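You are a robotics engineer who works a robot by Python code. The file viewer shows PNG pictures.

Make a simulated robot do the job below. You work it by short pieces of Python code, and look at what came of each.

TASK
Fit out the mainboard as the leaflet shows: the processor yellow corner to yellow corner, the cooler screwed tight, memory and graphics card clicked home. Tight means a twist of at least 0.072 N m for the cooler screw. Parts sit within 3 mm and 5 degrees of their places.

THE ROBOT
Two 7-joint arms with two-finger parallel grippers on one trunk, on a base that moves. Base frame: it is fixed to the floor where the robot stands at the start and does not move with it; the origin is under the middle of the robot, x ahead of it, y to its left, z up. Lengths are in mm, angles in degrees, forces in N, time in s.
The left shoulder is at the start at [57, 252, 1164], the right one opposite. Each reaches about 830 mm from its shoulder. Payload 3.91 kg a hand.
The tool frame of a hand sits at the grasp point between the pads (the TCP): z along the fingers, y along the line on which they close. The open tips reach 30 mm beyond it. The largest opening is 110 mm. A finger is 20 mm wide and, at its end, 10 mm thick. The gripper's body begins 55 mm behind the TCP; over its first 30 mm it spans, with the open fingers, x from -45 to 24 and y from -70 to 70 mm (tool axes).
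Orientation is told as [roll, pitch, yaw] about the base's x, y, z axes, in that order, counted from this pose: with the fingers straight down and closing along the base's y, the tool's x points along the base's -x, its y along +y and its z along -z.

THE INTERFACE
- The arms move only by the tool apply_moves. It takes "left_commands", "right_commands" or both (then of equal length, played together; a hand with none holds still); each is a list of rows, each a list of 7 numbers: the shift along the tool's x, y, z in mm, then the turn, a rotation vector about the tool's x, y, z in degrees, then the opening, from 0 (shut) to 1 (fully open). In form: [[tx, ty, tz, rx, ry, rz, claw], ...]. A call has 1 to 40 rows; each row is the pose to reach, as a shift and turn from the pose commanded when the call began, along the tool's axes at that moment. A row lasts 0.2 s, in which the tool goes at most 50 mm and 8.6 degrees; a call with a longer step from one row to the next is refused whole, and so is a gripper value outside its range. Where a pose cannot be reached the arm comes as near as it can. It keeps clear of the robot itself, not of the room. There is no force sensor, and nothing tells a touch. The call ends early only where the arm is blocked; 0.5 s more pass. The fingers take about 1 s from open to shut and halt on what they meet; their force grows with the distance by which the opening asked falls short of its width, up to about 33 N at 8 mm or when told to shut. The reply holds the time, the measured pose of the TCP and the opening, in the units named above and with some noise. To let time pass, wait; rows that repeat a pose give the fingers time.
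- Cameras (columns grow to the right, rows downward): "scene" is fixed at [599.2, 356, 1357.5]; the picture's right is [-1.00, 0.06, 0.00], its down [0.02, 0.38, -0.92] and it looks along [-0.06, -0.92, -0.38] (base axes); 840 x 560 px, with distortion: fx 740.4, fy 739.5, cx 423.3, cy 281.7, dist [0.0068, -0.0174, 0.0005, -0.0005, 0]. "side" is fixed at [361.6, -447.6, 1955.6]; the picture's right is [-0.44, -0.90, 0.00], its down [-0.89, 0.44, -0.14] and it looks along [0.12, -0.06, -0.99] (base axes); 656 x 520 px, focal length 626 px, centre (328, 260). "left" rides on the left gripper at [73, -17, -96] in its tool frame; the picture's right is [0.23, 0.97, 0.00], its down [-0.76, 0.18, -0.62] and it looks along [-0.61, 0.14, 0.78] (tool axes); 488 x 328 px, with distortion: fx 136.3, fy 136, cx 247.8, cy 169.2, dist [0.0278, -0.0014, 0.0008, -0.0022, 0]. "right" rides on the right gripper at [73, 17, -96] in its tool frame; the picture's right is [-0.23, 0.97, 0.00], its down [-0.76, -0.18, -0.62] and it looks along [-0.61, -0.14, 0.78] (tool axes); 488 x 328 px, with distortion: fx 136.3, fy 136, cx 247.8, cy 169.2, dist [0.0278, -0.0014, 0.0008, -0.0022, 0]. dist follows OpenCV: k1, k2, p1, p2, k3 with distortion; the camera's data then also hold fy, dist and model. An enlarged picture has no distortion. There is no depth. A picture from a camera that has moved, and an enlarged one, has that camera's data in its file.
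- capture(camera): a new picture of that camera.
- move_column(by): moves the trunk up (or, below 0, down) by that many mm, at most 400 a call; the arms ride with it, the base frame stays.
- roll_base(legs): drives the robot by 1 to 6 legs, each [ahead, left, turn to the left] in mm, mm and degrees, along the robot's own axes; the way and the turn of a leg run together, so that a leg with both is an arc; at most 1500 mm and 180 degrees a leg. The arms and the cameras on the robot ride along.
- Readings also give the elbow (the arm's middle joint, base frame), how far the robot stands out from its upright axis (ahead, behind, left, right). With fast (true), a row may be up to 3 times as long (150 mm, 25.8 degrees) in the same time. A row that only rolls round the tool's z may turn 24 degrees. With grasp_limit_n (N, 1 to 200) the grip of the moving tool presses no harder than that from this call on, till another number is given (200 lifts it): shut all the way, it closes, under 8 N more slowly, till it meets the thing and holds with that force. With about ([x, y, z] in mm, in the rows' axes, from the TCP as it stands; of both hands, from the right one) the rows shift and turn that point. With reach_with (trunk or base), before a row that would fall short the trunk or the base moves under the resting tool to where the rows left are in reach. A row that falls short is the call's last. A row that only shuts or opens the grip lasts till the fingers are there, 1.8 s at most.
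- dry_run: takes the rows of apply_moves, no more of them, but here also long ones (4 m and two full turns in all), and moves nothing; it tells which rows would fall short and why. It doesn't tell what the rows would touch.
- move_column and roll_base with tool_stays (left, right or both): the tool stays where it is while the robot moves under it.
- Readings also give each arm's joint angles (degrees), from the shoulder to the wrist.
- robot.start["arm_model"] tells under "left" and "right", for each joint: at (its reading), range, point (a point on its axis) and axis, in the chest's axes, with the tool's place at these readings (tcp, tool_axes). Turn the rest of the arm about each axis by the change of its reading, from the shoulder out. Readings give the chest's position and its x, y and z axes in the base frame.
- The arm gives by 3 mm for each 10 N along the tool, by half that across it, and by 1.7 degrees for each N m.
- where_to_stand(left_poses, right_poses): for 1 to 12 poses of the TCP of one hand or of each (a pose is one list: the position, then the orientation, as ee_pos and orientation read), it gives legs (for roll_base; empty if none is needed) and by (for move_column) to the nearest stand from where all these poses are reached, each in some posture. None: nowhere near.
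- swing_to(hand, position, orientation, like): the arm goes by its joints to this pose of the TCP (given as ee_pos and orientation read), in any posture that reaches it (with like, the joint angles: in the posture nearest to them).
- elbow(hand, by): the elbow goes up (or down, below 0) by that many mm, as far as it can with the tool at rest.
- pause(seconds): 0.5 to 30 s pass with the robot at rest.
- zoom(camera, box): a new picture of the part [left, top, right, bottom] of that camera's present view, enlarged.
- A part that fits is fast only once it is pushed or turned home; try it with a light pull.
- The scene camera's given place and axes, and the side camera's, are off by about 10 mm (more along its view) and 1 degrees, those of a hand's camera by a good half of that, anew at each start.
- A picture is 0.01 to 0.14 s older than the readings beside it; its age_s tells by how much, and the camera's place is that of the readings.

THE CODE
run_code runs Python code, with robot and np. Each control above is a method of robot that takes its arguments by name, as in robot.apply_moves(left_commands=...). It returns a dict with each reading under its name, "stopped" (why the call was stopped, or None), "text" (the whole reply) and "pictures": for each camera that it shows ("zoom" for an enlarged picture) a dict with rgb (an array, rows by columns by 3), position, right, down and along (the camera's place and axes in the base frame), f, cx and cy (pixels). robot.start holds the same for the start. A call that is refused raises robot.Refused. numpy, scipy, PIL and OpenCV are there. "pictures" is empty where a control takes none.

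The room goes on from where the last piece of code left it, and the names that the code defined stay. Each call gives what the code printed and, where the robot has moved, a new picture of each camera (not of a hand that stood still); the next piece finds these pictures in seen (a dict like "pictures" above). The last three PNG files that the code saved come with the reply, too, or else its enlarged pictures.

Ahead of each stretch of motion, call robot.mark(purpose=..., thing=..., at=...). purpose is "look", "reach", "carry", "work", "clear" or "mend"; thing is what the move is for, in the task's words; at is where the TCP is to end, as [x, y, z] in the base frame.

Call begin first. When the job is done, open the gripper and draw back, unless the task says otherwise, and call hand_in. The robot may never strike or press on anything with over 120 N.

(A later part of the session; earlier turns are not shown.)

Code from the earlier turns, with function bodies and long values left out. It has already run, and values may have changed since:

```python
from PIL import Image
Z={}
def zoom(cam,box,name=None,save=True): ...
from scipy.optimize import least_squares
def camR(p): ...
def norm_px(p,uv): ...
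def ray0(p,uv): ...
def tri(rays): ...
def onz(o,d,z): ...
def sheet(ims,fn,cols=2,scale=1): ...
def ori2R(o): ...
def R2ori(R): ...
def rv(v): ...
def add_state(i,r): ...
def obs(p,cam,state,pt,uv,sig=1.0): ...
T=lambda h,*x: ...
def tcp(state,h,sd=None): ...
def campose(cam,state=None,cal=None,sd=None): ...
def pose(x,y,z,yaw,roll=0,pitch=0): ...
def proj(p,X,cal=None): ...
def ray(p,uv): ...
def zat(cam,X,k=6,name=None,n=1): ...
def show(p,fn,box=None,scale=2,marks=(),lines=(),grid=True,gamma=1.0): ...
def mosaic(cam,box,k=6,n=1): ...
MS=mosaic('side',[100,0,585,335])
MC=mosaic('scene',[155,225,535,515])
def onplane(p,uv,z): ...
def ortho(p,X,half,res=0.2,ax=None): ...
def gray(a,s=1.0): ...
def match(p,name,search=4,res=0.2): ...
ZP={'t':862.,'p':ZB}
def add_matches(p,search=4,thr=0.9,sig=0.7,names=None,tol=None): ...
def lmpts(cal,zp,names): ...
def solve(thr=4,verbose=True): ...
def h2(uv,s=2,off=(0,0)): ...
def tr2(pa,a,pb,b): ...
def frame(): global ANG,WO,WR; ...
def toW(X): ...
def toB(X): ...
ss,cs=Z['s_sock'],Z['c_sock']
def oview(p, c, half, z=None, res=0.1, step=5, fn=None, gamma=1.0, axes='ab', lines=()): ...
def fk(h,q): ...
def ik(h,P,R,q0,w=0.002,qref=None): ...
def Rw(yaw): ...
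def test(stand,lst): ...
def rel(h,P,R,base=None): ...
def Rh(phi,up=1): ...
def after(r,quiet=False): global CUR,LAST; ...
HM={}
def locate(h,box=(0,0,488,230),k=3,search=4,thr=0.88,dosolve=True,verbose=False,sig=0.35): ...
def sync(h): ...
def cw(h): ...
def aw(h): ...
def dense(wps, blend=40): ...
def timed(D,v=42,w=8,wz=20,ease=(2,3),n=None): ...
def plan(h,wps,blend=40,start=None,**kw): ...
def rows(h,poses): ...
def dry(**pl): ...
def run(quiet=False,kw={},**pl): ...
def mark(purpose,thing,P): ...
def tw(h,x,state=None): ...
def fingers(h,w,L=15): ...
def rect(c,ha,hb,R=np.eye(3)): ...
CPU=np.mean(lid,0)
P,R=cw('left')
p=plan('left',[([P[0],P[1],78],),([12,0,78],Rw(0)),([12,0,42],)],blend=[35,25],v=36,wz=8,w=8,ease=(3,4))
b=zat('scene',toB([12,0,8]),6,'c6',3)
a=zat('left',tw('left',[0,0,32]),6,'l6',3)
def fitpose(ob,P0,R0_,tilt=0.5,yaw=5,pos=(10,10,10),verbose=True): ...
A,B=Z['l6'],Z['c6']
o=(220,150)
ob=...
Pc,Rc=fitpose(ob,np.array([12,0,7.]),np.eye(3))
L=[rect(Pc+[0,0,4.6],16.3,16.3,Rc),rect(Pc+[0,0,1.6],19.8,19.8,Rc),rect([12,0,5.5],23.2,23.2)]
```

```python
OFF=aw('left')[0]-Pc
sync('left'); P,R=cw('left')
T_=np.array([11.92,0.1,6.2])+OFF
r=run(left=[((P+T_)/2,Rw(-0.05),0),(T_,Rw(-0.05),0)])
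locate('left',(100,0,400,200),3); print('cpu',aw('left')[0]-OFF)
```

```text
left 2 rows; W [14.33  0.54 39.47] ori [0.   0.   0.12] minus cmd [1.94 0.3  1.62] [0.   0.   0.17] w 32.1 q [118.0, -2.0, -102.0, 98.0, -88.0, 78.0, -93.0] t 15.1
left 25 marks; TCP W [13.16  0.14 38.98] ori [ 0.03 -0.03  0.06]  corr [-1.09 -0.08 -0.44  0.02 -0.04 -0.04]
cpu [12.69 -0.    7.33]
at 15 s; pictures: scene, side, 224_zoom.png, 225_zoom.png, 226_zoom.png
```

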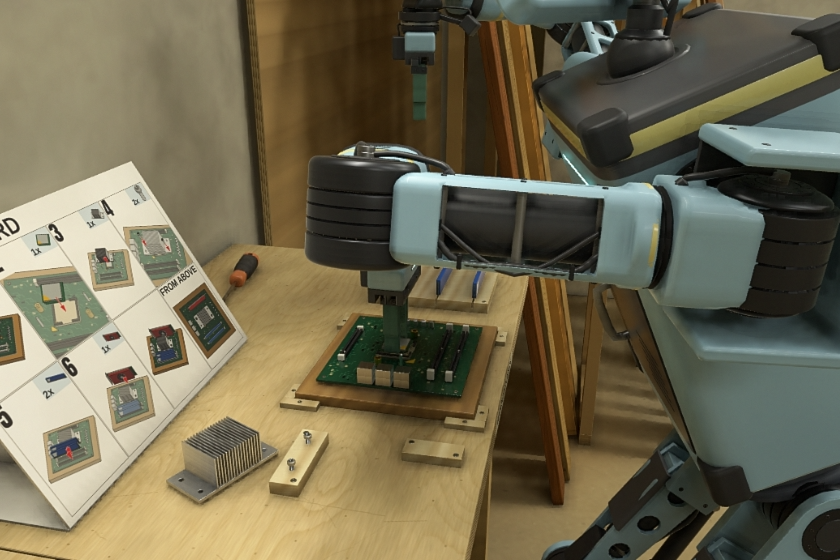

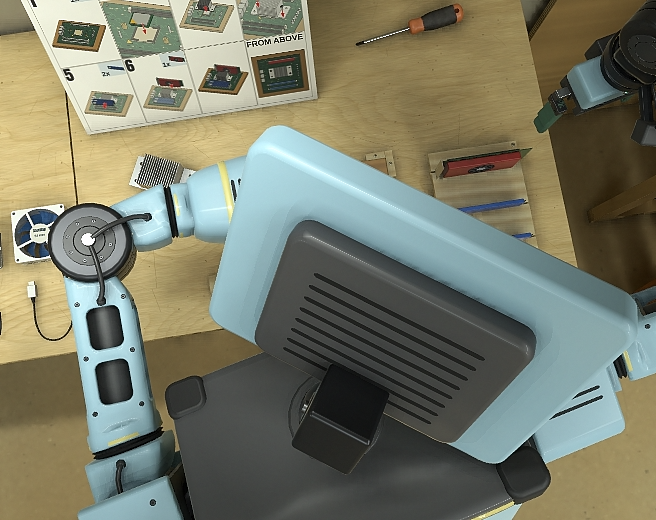

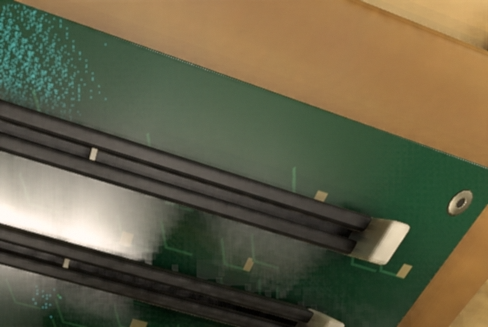

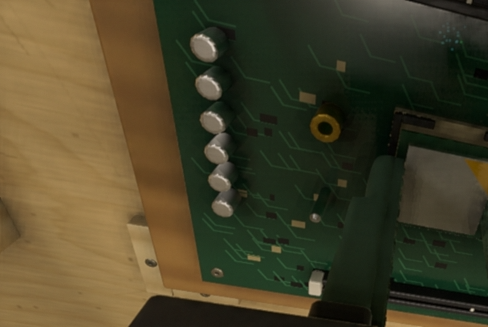

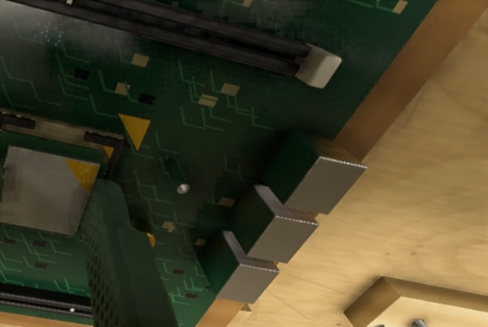

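```python
import os,glob
def blank():
    Image.fromarray(np.zeros((8,8,3),np.uint8)).save('z.png')
sync('left'); P,R=cw('left')
T_=np.array([11.92,0.1,6.1])+OFF
r=run(left=[(T_,Rw(0),0)]*2)
locate('left',(100,0,400,200),3); print('cpu',aw('left')[0]-OFF); blank()
```

```text
left 2 rows; W [10.84 -0.2  36.22] ori [0.  0.  0.1] minus cmd [-1.54 -0.44 -1.53] [0.  0.  0.1] w 32.2 q [118.0, -2.0, -102.0, 98.0, -88.0, 78.0, -93.0] t 15.8
left 22 marks; TCP W [11.94  0.61 37.66] ori [-0.03 -0.05  0.07]  corr [ 1.13  0.42  1.32 -0.04 -0.04 -0.05]
cpu [11.47  0.46  6.01]
at 16 s; pictures: scene, side, z.png
```

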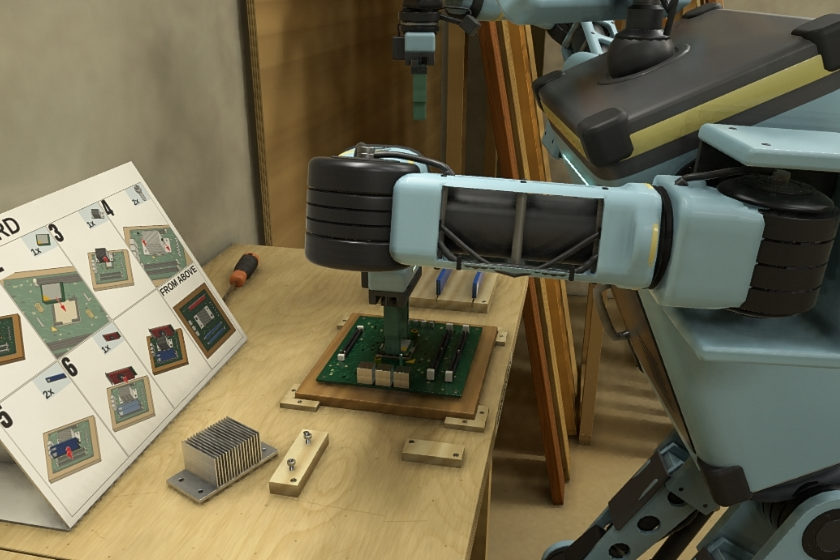

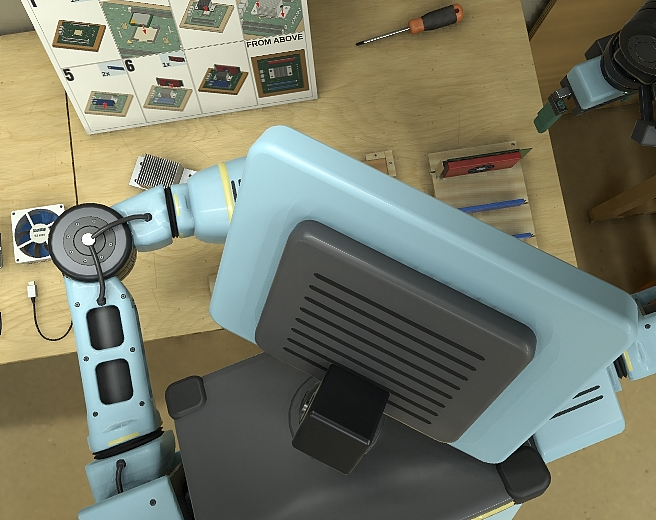

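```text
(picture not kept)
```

```python
b=zat('scene',toB([12,0,8]),6,'c7',3); a=zat('left',tw('left',[0,0,32]),6,'l7',3)
Pc=aw('left')[0]-OFF
L=[rect(Pc+[0,0,4.6],16.3,16.3),rect(Pc+[0,0,1.6],19.8,19.8),rect([11.92,0.1,5.5],20.3,20.3)]
show(a,'a.png',scale=3,lines=L,gamma=.7);show(b,'b.png',box=(280,220,560,380),scale=5,lines=L,gamma=.7);
```

```text
at 16 s; pictures: a.png, b.png
```

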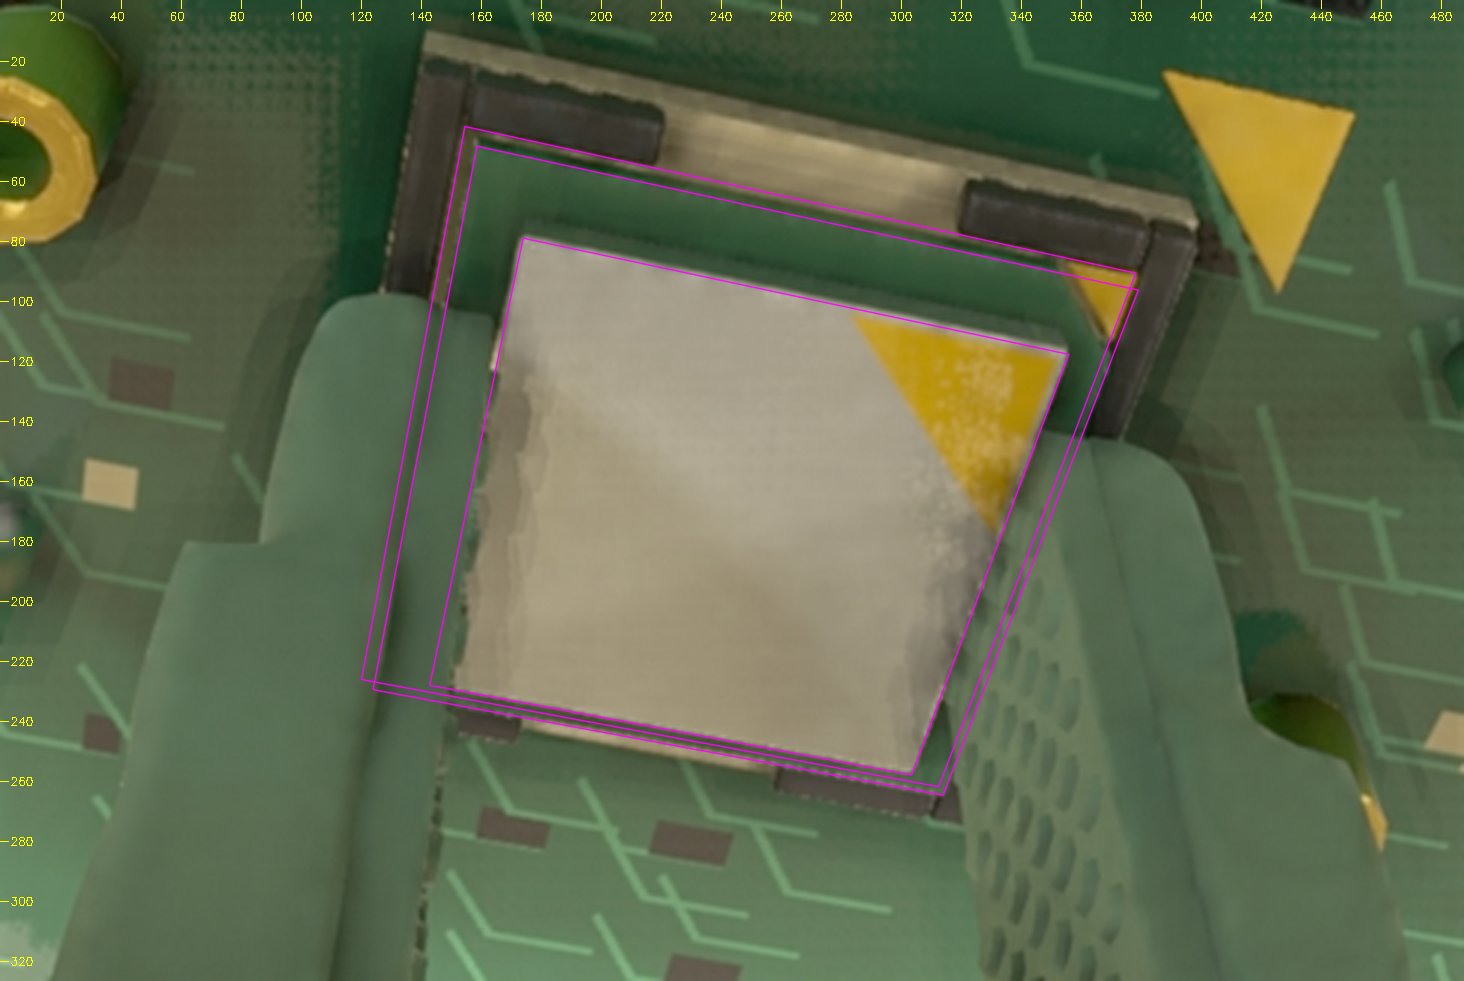

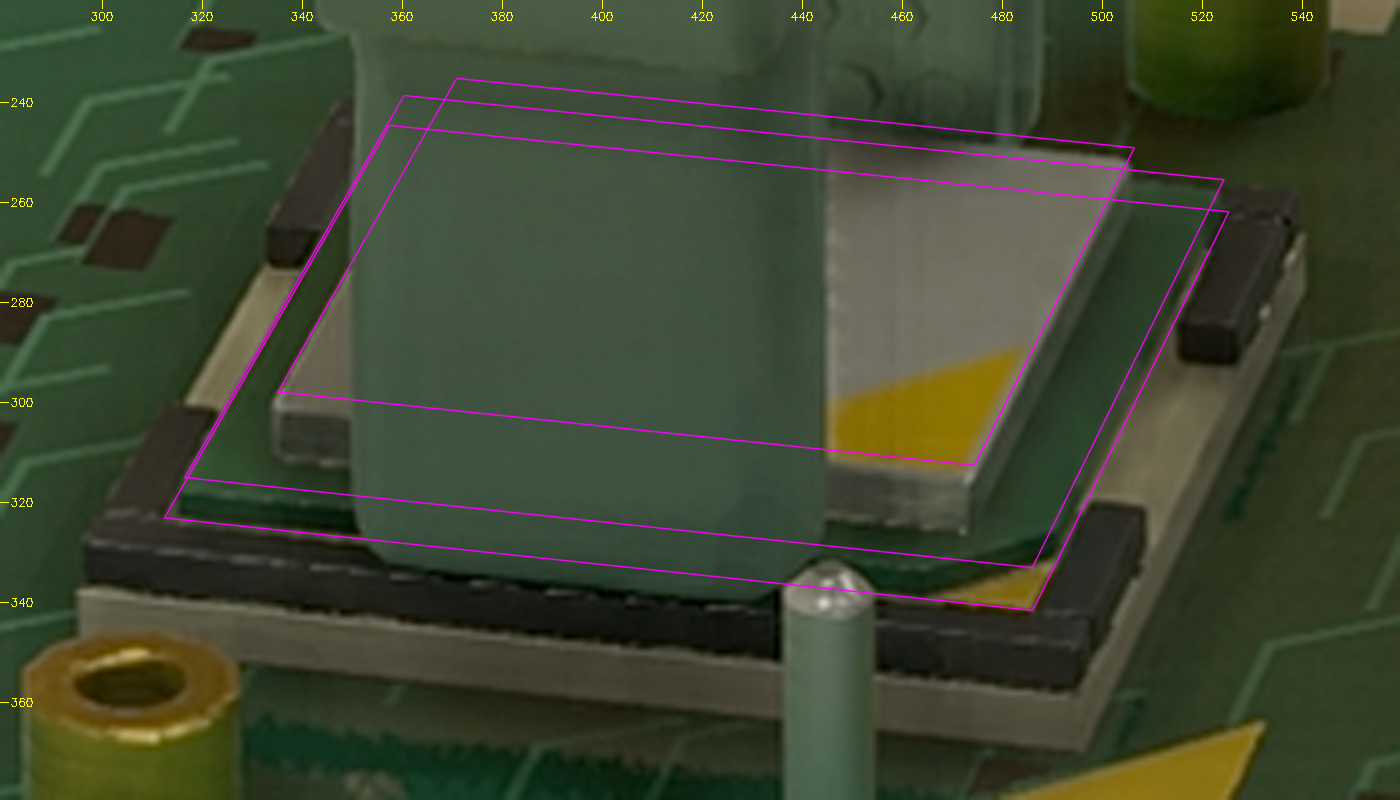

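```python
sync('left'); P,R=cw('left'); P=P+[0.28,-0.33,0]
r=run(left=[(P,R,0),(P+[0,0,-.7],R,0),(P+[0,0,-1.6],R,0),(P+[0,0,-2.5],R,0)])
locate('left',(100,0,400,200),3); print('cpu',aw('left')[0]-OFF)
b=zat('scene',toB([12,0,8]),6,'c8',3); a=zat('left',tw('left',[0,0,32]),6,'l8',3)
Pc=aw('left')[0]-OFF
L=[rect(Pc+[0,0,4.6],16.3,16.3),rect(Pc+[0,0,1.6],19.8,19.8)]
show(a,'a.png',scale=2,lines=L,gamma=.7);show(b,'b.png',box=(280,220,560,380),scale=4,lines=L,gamma=.7);
```

```text
left 4 rows; W [12.43 -0.41 37.14] ori [0.   0.   0.11] minus cmd [ 0.21 -0.69  1.98] [0.03 0.05 0.05] w 32.2 q [118.0, -2.0, -102.0, 98.0, -88.0, 78.0, -93.0] t 16.7
left 25 marks; TCP W [12.29 -0.18 36.18] ori [ 0.01 -0.03  0.08]  corr [-0.08  0.23 -0.88 -0.   -0.03 -0.03]
cpu [11.83 -0.32  4.53]
at 17 s; pictures: scene, side, a.png, b.png
```

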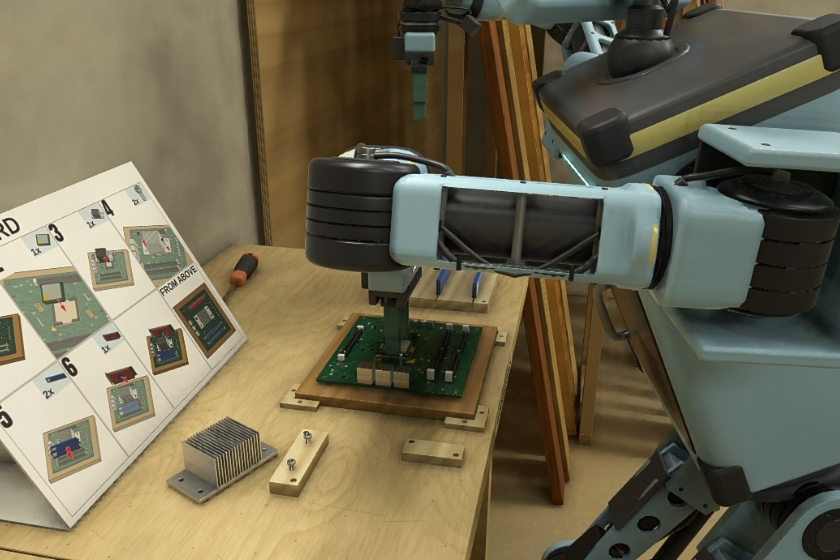

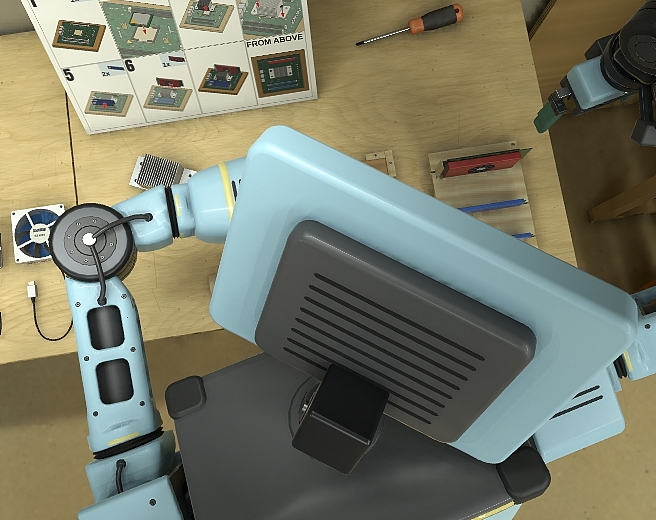

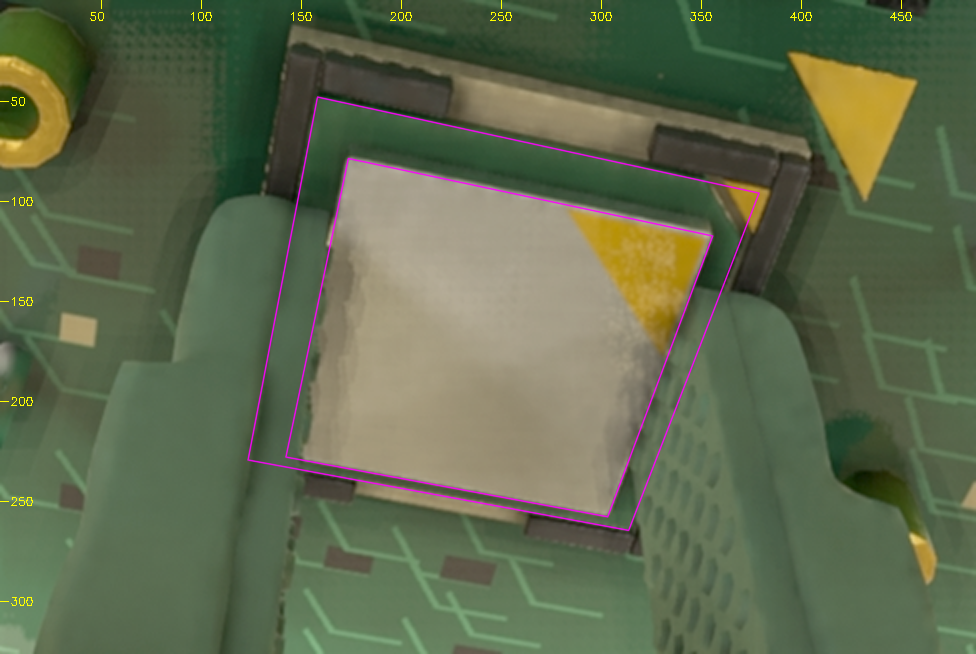

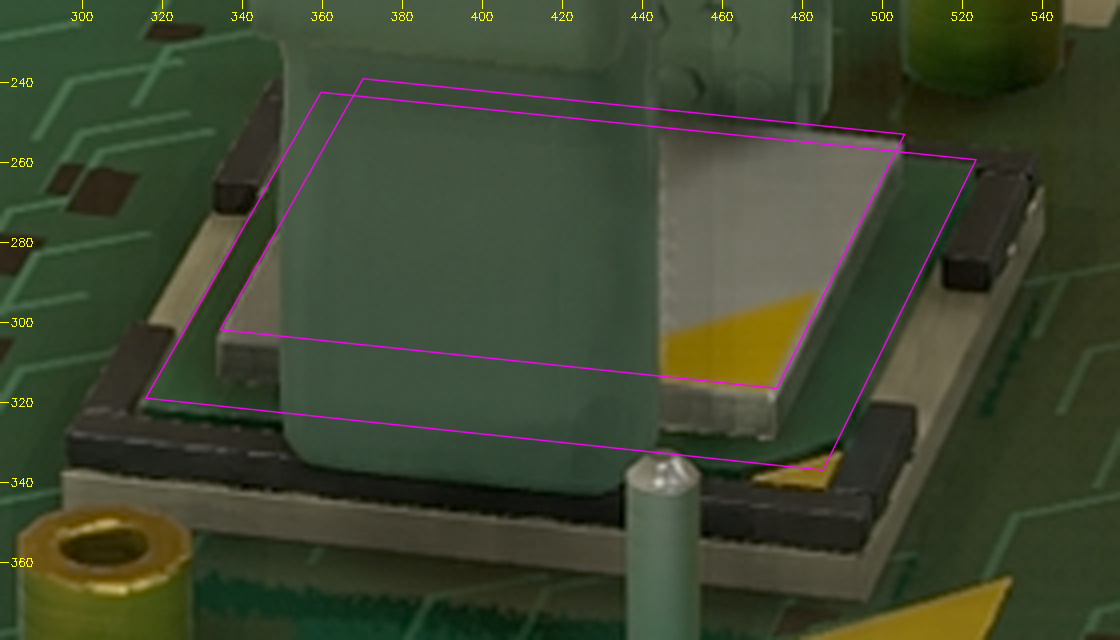

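```python
P,R=cw('left'); P=P+[0,0.15,-0.7]
r=run(left=[(P,R,0),(P,R,0)],quiet=True)
mark('clear','processor',P+[0,0,30])
p=[(P,R,41/110)]+plan('left',[(P+[0,0,30],R,50/110)],start=(P,R,41/110),v=20)
r=run(left=p)
locate('left',(100,0,400,200),3)
b=zat('scene',toB([12,0,8]),6,'c9',3); a=zat('left',toB([12,0,5]),6,'l9',3)
Pc=np.array([11.92,0,3.0])
L=[rect(Pc+[0,0,4.6],16.3,16.3)]
show(a,'a.png',scale=2,lines=L,gamma=.7);show(b,'b.png',box=(280,220,560,380),scale=4,lines=L,gamma=.7);
```

```text
left 5 rows; W [11.45 -0.59 64.16] ori [-0.    0.1   0.11] minus cmd [-0.77 -1.04 -0.22] [0.03 0.15 0.05] w 50.4 q [120.0, -2.0, -99.0, 98.0, -86.0, 80.0, -93.0] t 19.2
left 25 marks; TCP W [11.67 -0.39 64.9 ] ori [0.04 0.07 0.11]  corr [ 0.24  0.12  0.68  0.03 -0.05 -0.  ]
at 19 s; pictures: scene, left, side, a.png, b.png
```

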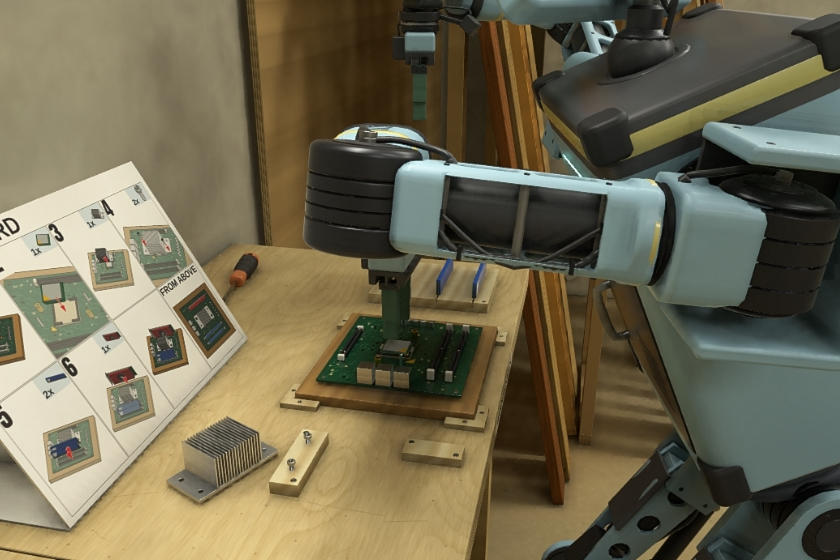

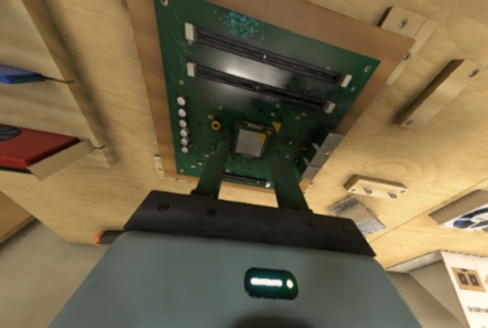

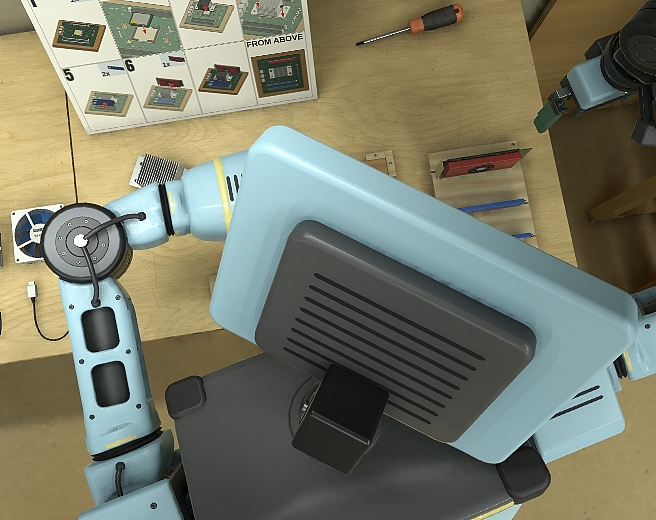

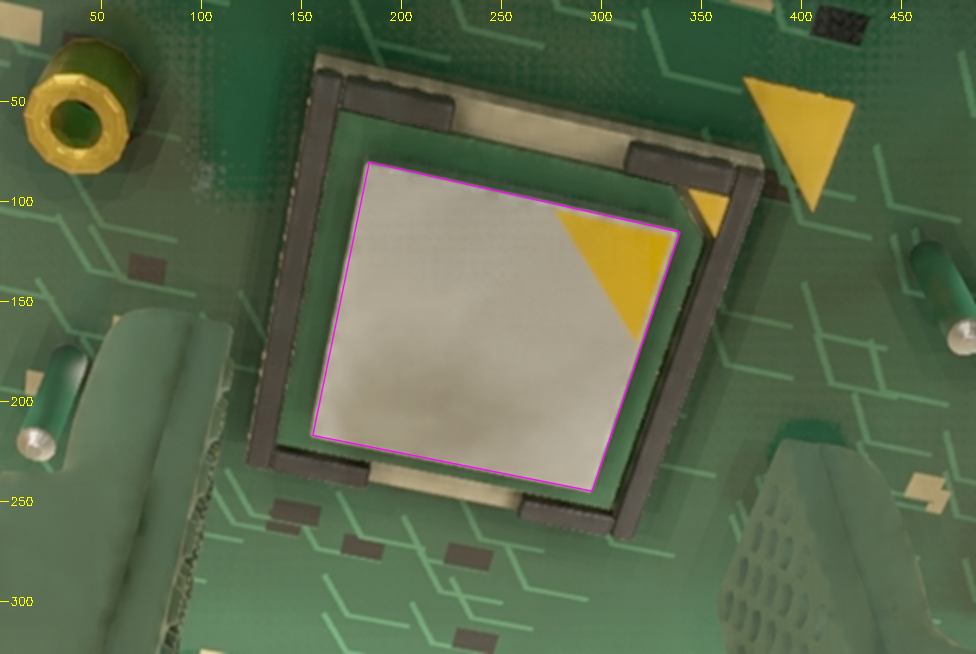

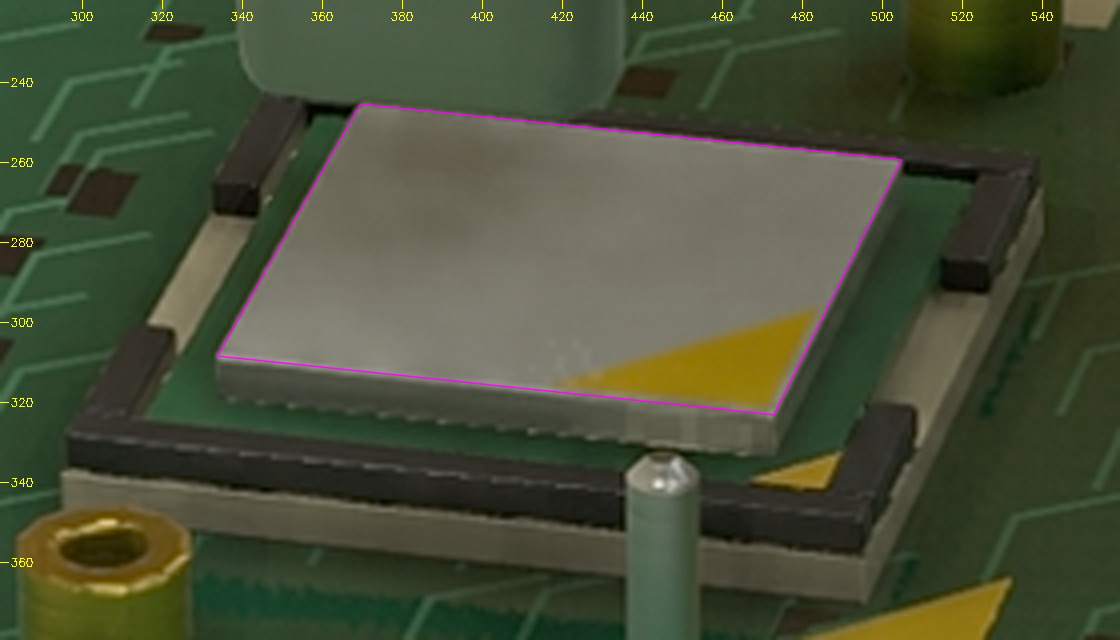

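```python
sc,cc=Z['s_cooler'],Z['c_cooler']
q={k:toW(tr2(sc,a,cc,b)[0]) for k,(a,b) in dict(plTL=((111,82),(68,367)),plBL=((63,233),(210,452)),plBR=((370,315),(540,240)),finTL=((148,69),(132,203)),finBL=((99,219),(270,279)),finTR=((326,118),(324,98)),finBR=((278,267),(459,165)),hBR=((352,273),(479,240))).items()}
cpl=np.mean([q[k][2] for k in('plTL','plBL','plBR','hBR')]); cfin=np.mean([q[k][2] for k in q if k[0]=='f'])
pl4=np.array([toW(onplane(sc,uv,ZP['p']+cpl)) for uv in((111,82),(63,233),(370,315.5),(418,165))])
COOL=pl4.mean(0); d=pl4[0]+pl4[1]-pl4[2]-pl4[3]; CY=np.degrees(np.arctan2(d[1],d[0]))-90
print(COOL,CY,cpl,cfin); RC=rv([0,0,CY])
print((pl4-COOL)@RC); 
for k in q: print(k,(q[k]-COOL)@RC)
for uv in((380,186),(352,273)): print('side hole',(toW(onplane(sc,uv,ZP['p']+cpl))-COOL)@RC)
for uv in((131,365),(211,413),(479,240)): print('scene hole',(toW(onplane(cc,uv,ZP['p']+cpl))-COOL)@RC)
a=oview(MS,COOL+RC@[0,-42,0],28,res=.07,step=5);b=oview(MC,COOL+RC@[0,44,0],28,res=.07,step=5);sheet([a,b],'a.png')
a=oview(MS,[60,224,2.5],10,res=.025,step=2);b=oview(MS,[60,274,2.5],10,res=.025,step=2);
c=oview(MC,[60,224.3,-2],10,res=.025,step=2,axes='ac');d=oview(MC,[60,274.3,-2],10,res=.025,step=2,axes='ac');sheet([a,b,c,d],'b.png')
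```

```text
[140.1  271.27 -17.45] -24.1588343174016 -17.448854274627053 18.626192902991363
[[ 27.58  55.12   0.  ]
 [-27.58  54.62   0.  ]
 [-27.41 -54.71   0.  ]
 [ 27.41 -55.02   0.  ]]
plTL [27.48 54.99  0.2 ]
plBL [-27.65  54.58  -0.08]
plBR [-27.39 -54.74  -0.29]
finTL [26.95 30.85 36.32]
finBL [-26.31  30.81  36.14]
finTR [ 26.67 -30.91  35.93]
finBR [-26.11 -30.78  35.91]
hBR [-14.94 -44.54   0.18]
side hole [ 16.88 -44.67   0.  ]
side hole [-14.85 -44.45   0.  ]
scene hole [15.57 44.83  0.  ]
scene hole [-16.04  44.95   0.  ]
scene hole [-14.81 -44.72   0.  ]
at 19 s; pictures: a.png, b.png
```

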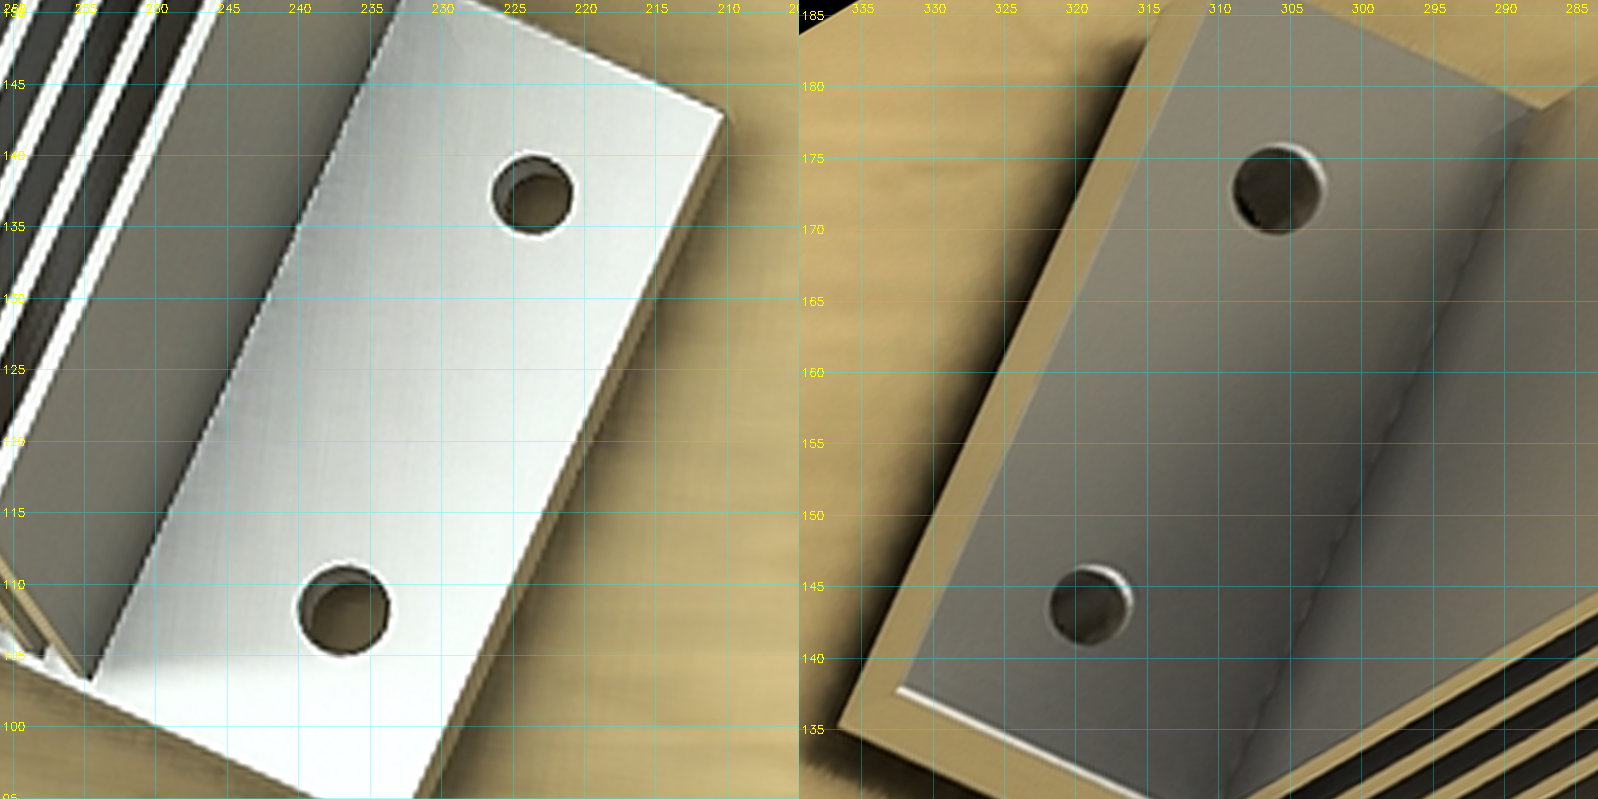

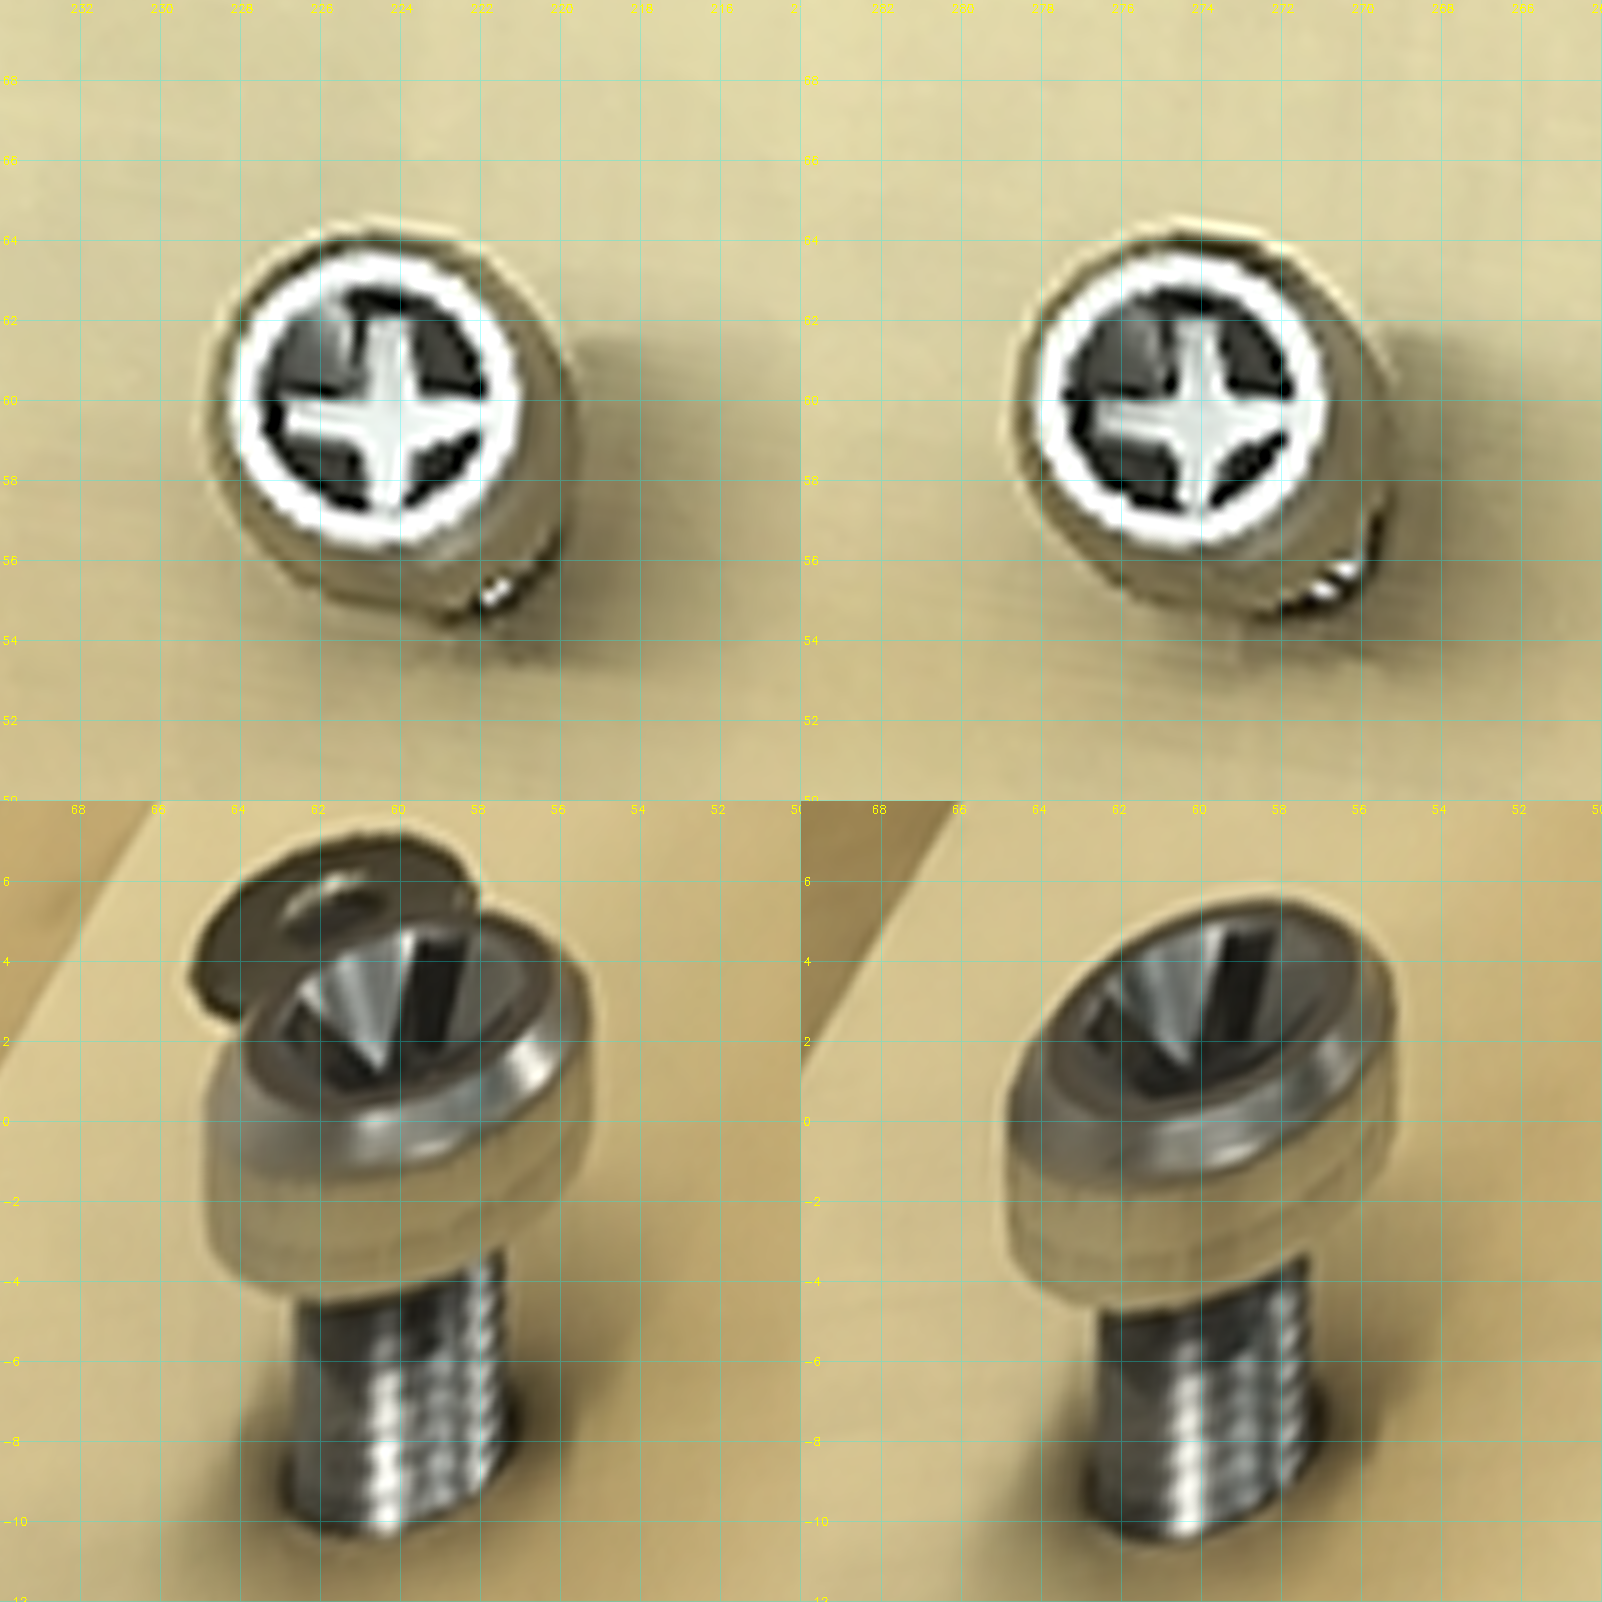

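```python
COOL=np.array([140.4,271.3,-17.45]);CY=-24.45
sync('left');P,R=cw('left')
G=np.array([COOL[0],COOL[1],24.])
p=plan('left',[([P[0]+5,P[1]+10,92],None,.55),([G[0],G[1],92],Rw(90+CY),68/110),(G,)],blend=[20,32],wz=8,ease=(1,4))
print(len(p));dry(left=p)
mark('reach','cooler',G)
r=run(left=p)
locate('left',(0,0,488,220),3,thr=.85)
b=zat('scene',toB(COOL+[0,0,20]),5,'c10',1)
L=fingers('left',68)+[rect(COOL+[0,0,36.05],26.6,30.8,rv([0,0,CY]))]
show(b,'b.png',scale=1.5,lines=L,gamma=.7);show(HM['left'],'a.png',scale=1,lines=L,gamma=.7);
```

```text
13
dry: every row is in reach
left 13 rows; W [140.34 272.9   24.02] ori [-0.2   0.2  65.52] minus cmd [-0.06  1.6   0.02] [-0.26 -0.1  -0.03] w 67.9 q [118.0, 28.0, -106.0, 86.0, -86.0, 75.0, -70.0] t 22.3
left 13 marks; TCP W [139.86 271.39  24.71] ori [-0.22  0.24 65.48]  corr [-0.88 -1.12  0.55 -0.04  0.01 -0.01]
at 22 s; pictures: scene, left, side, b.png, a.png
```

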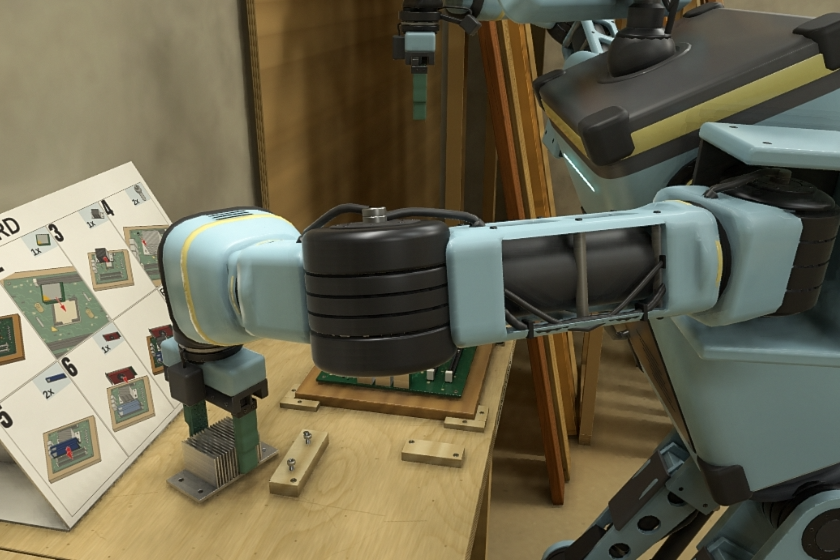

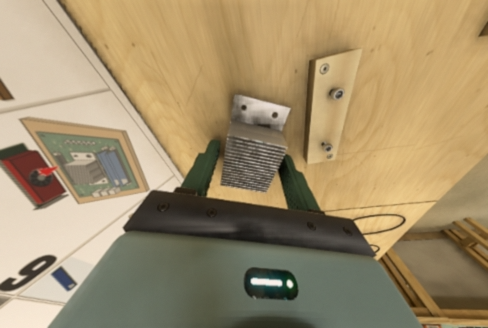

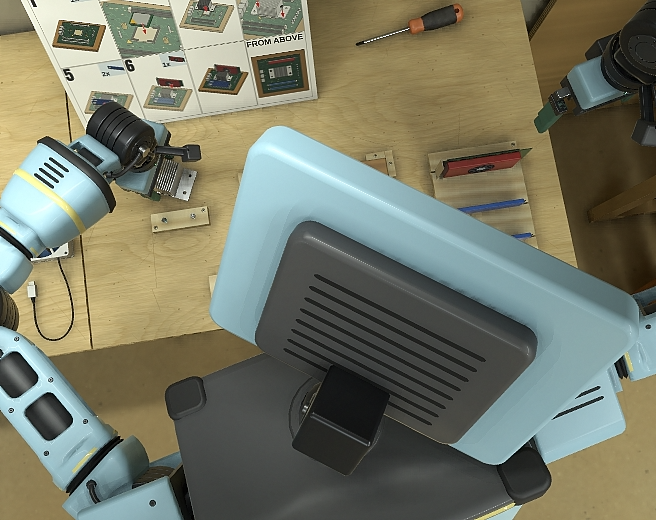

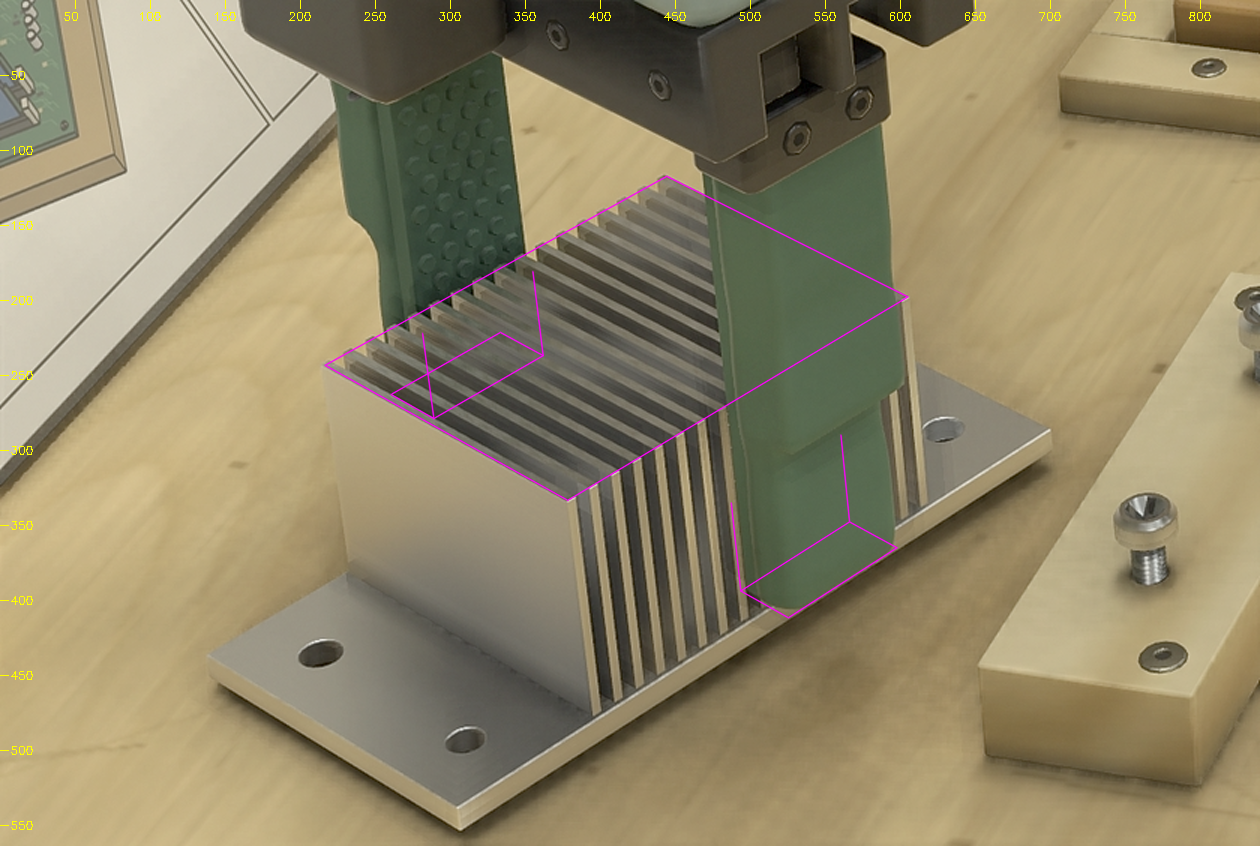

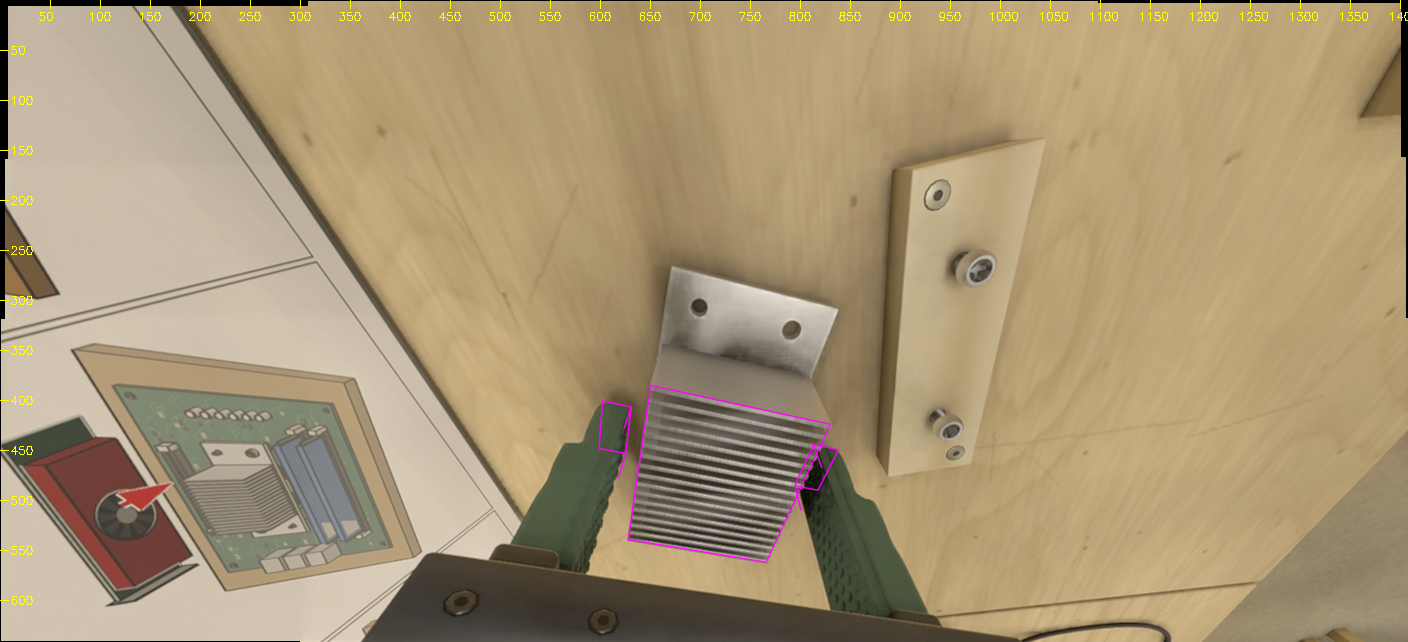

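```python
sync('left');P,R=cw('left')
r=run(left=[(P,R,0.0)],kw=dict(grasp_limit_n=30))
assert 49<r['left_gripper_width']<55
p=plan('left',[([P[0],P[1],102],),([11.7,0,102],Rw(90)),([11.7,0,72],)],blend=[40,22],v=36,wz=8,ease=(3,4))
print(len(p));dry(left=p)
mark('carry','cooler',[12,0,56.3])
r=run(left=p)
locate('left',(60,0,440,220),3)
b=zat('scene',toB([12,20,25]),6,'c11',2); a=zat('left',toB([12,-42,25]),5,'l11',2)
show(a,'a.png',scale=3,gamma=.7);show(b,'b.png',scale=2,gamma=.7);
```

```text
left 1 rows; W [140.55 272.78  23.96] ori [-0.2  0.2 65.7] minus cmd [ 0.7   1.39 -0.75] [0.04 0.   0.21] w 53.5 q [118.0, 28.0, -106.0, 86.0, -86.0, 75.0, -70.0] t 23.7
15
dry: every row is in reach
left 15 rows; W [12.39  0.14 69.56] ori [ 0.2 -0.5 89.7] minus cmd [ 0.69  0.14 -2.44] [ 0.5  0.2 -0.3] w 53.8 q [124.0, -3.0, -102.0, 98.0, -82.0, 76.0, -4.0] t 27.2
left 16 marks; TCP W [12.76 -0.39 70.03] ori [ 0.16 -0.4  89.68]  corr [ 0.13 -0.55  0.51 -0.11 -0.01 -0.02]
at 27 s; pictures: scene, left, side, a.png, b.png
```

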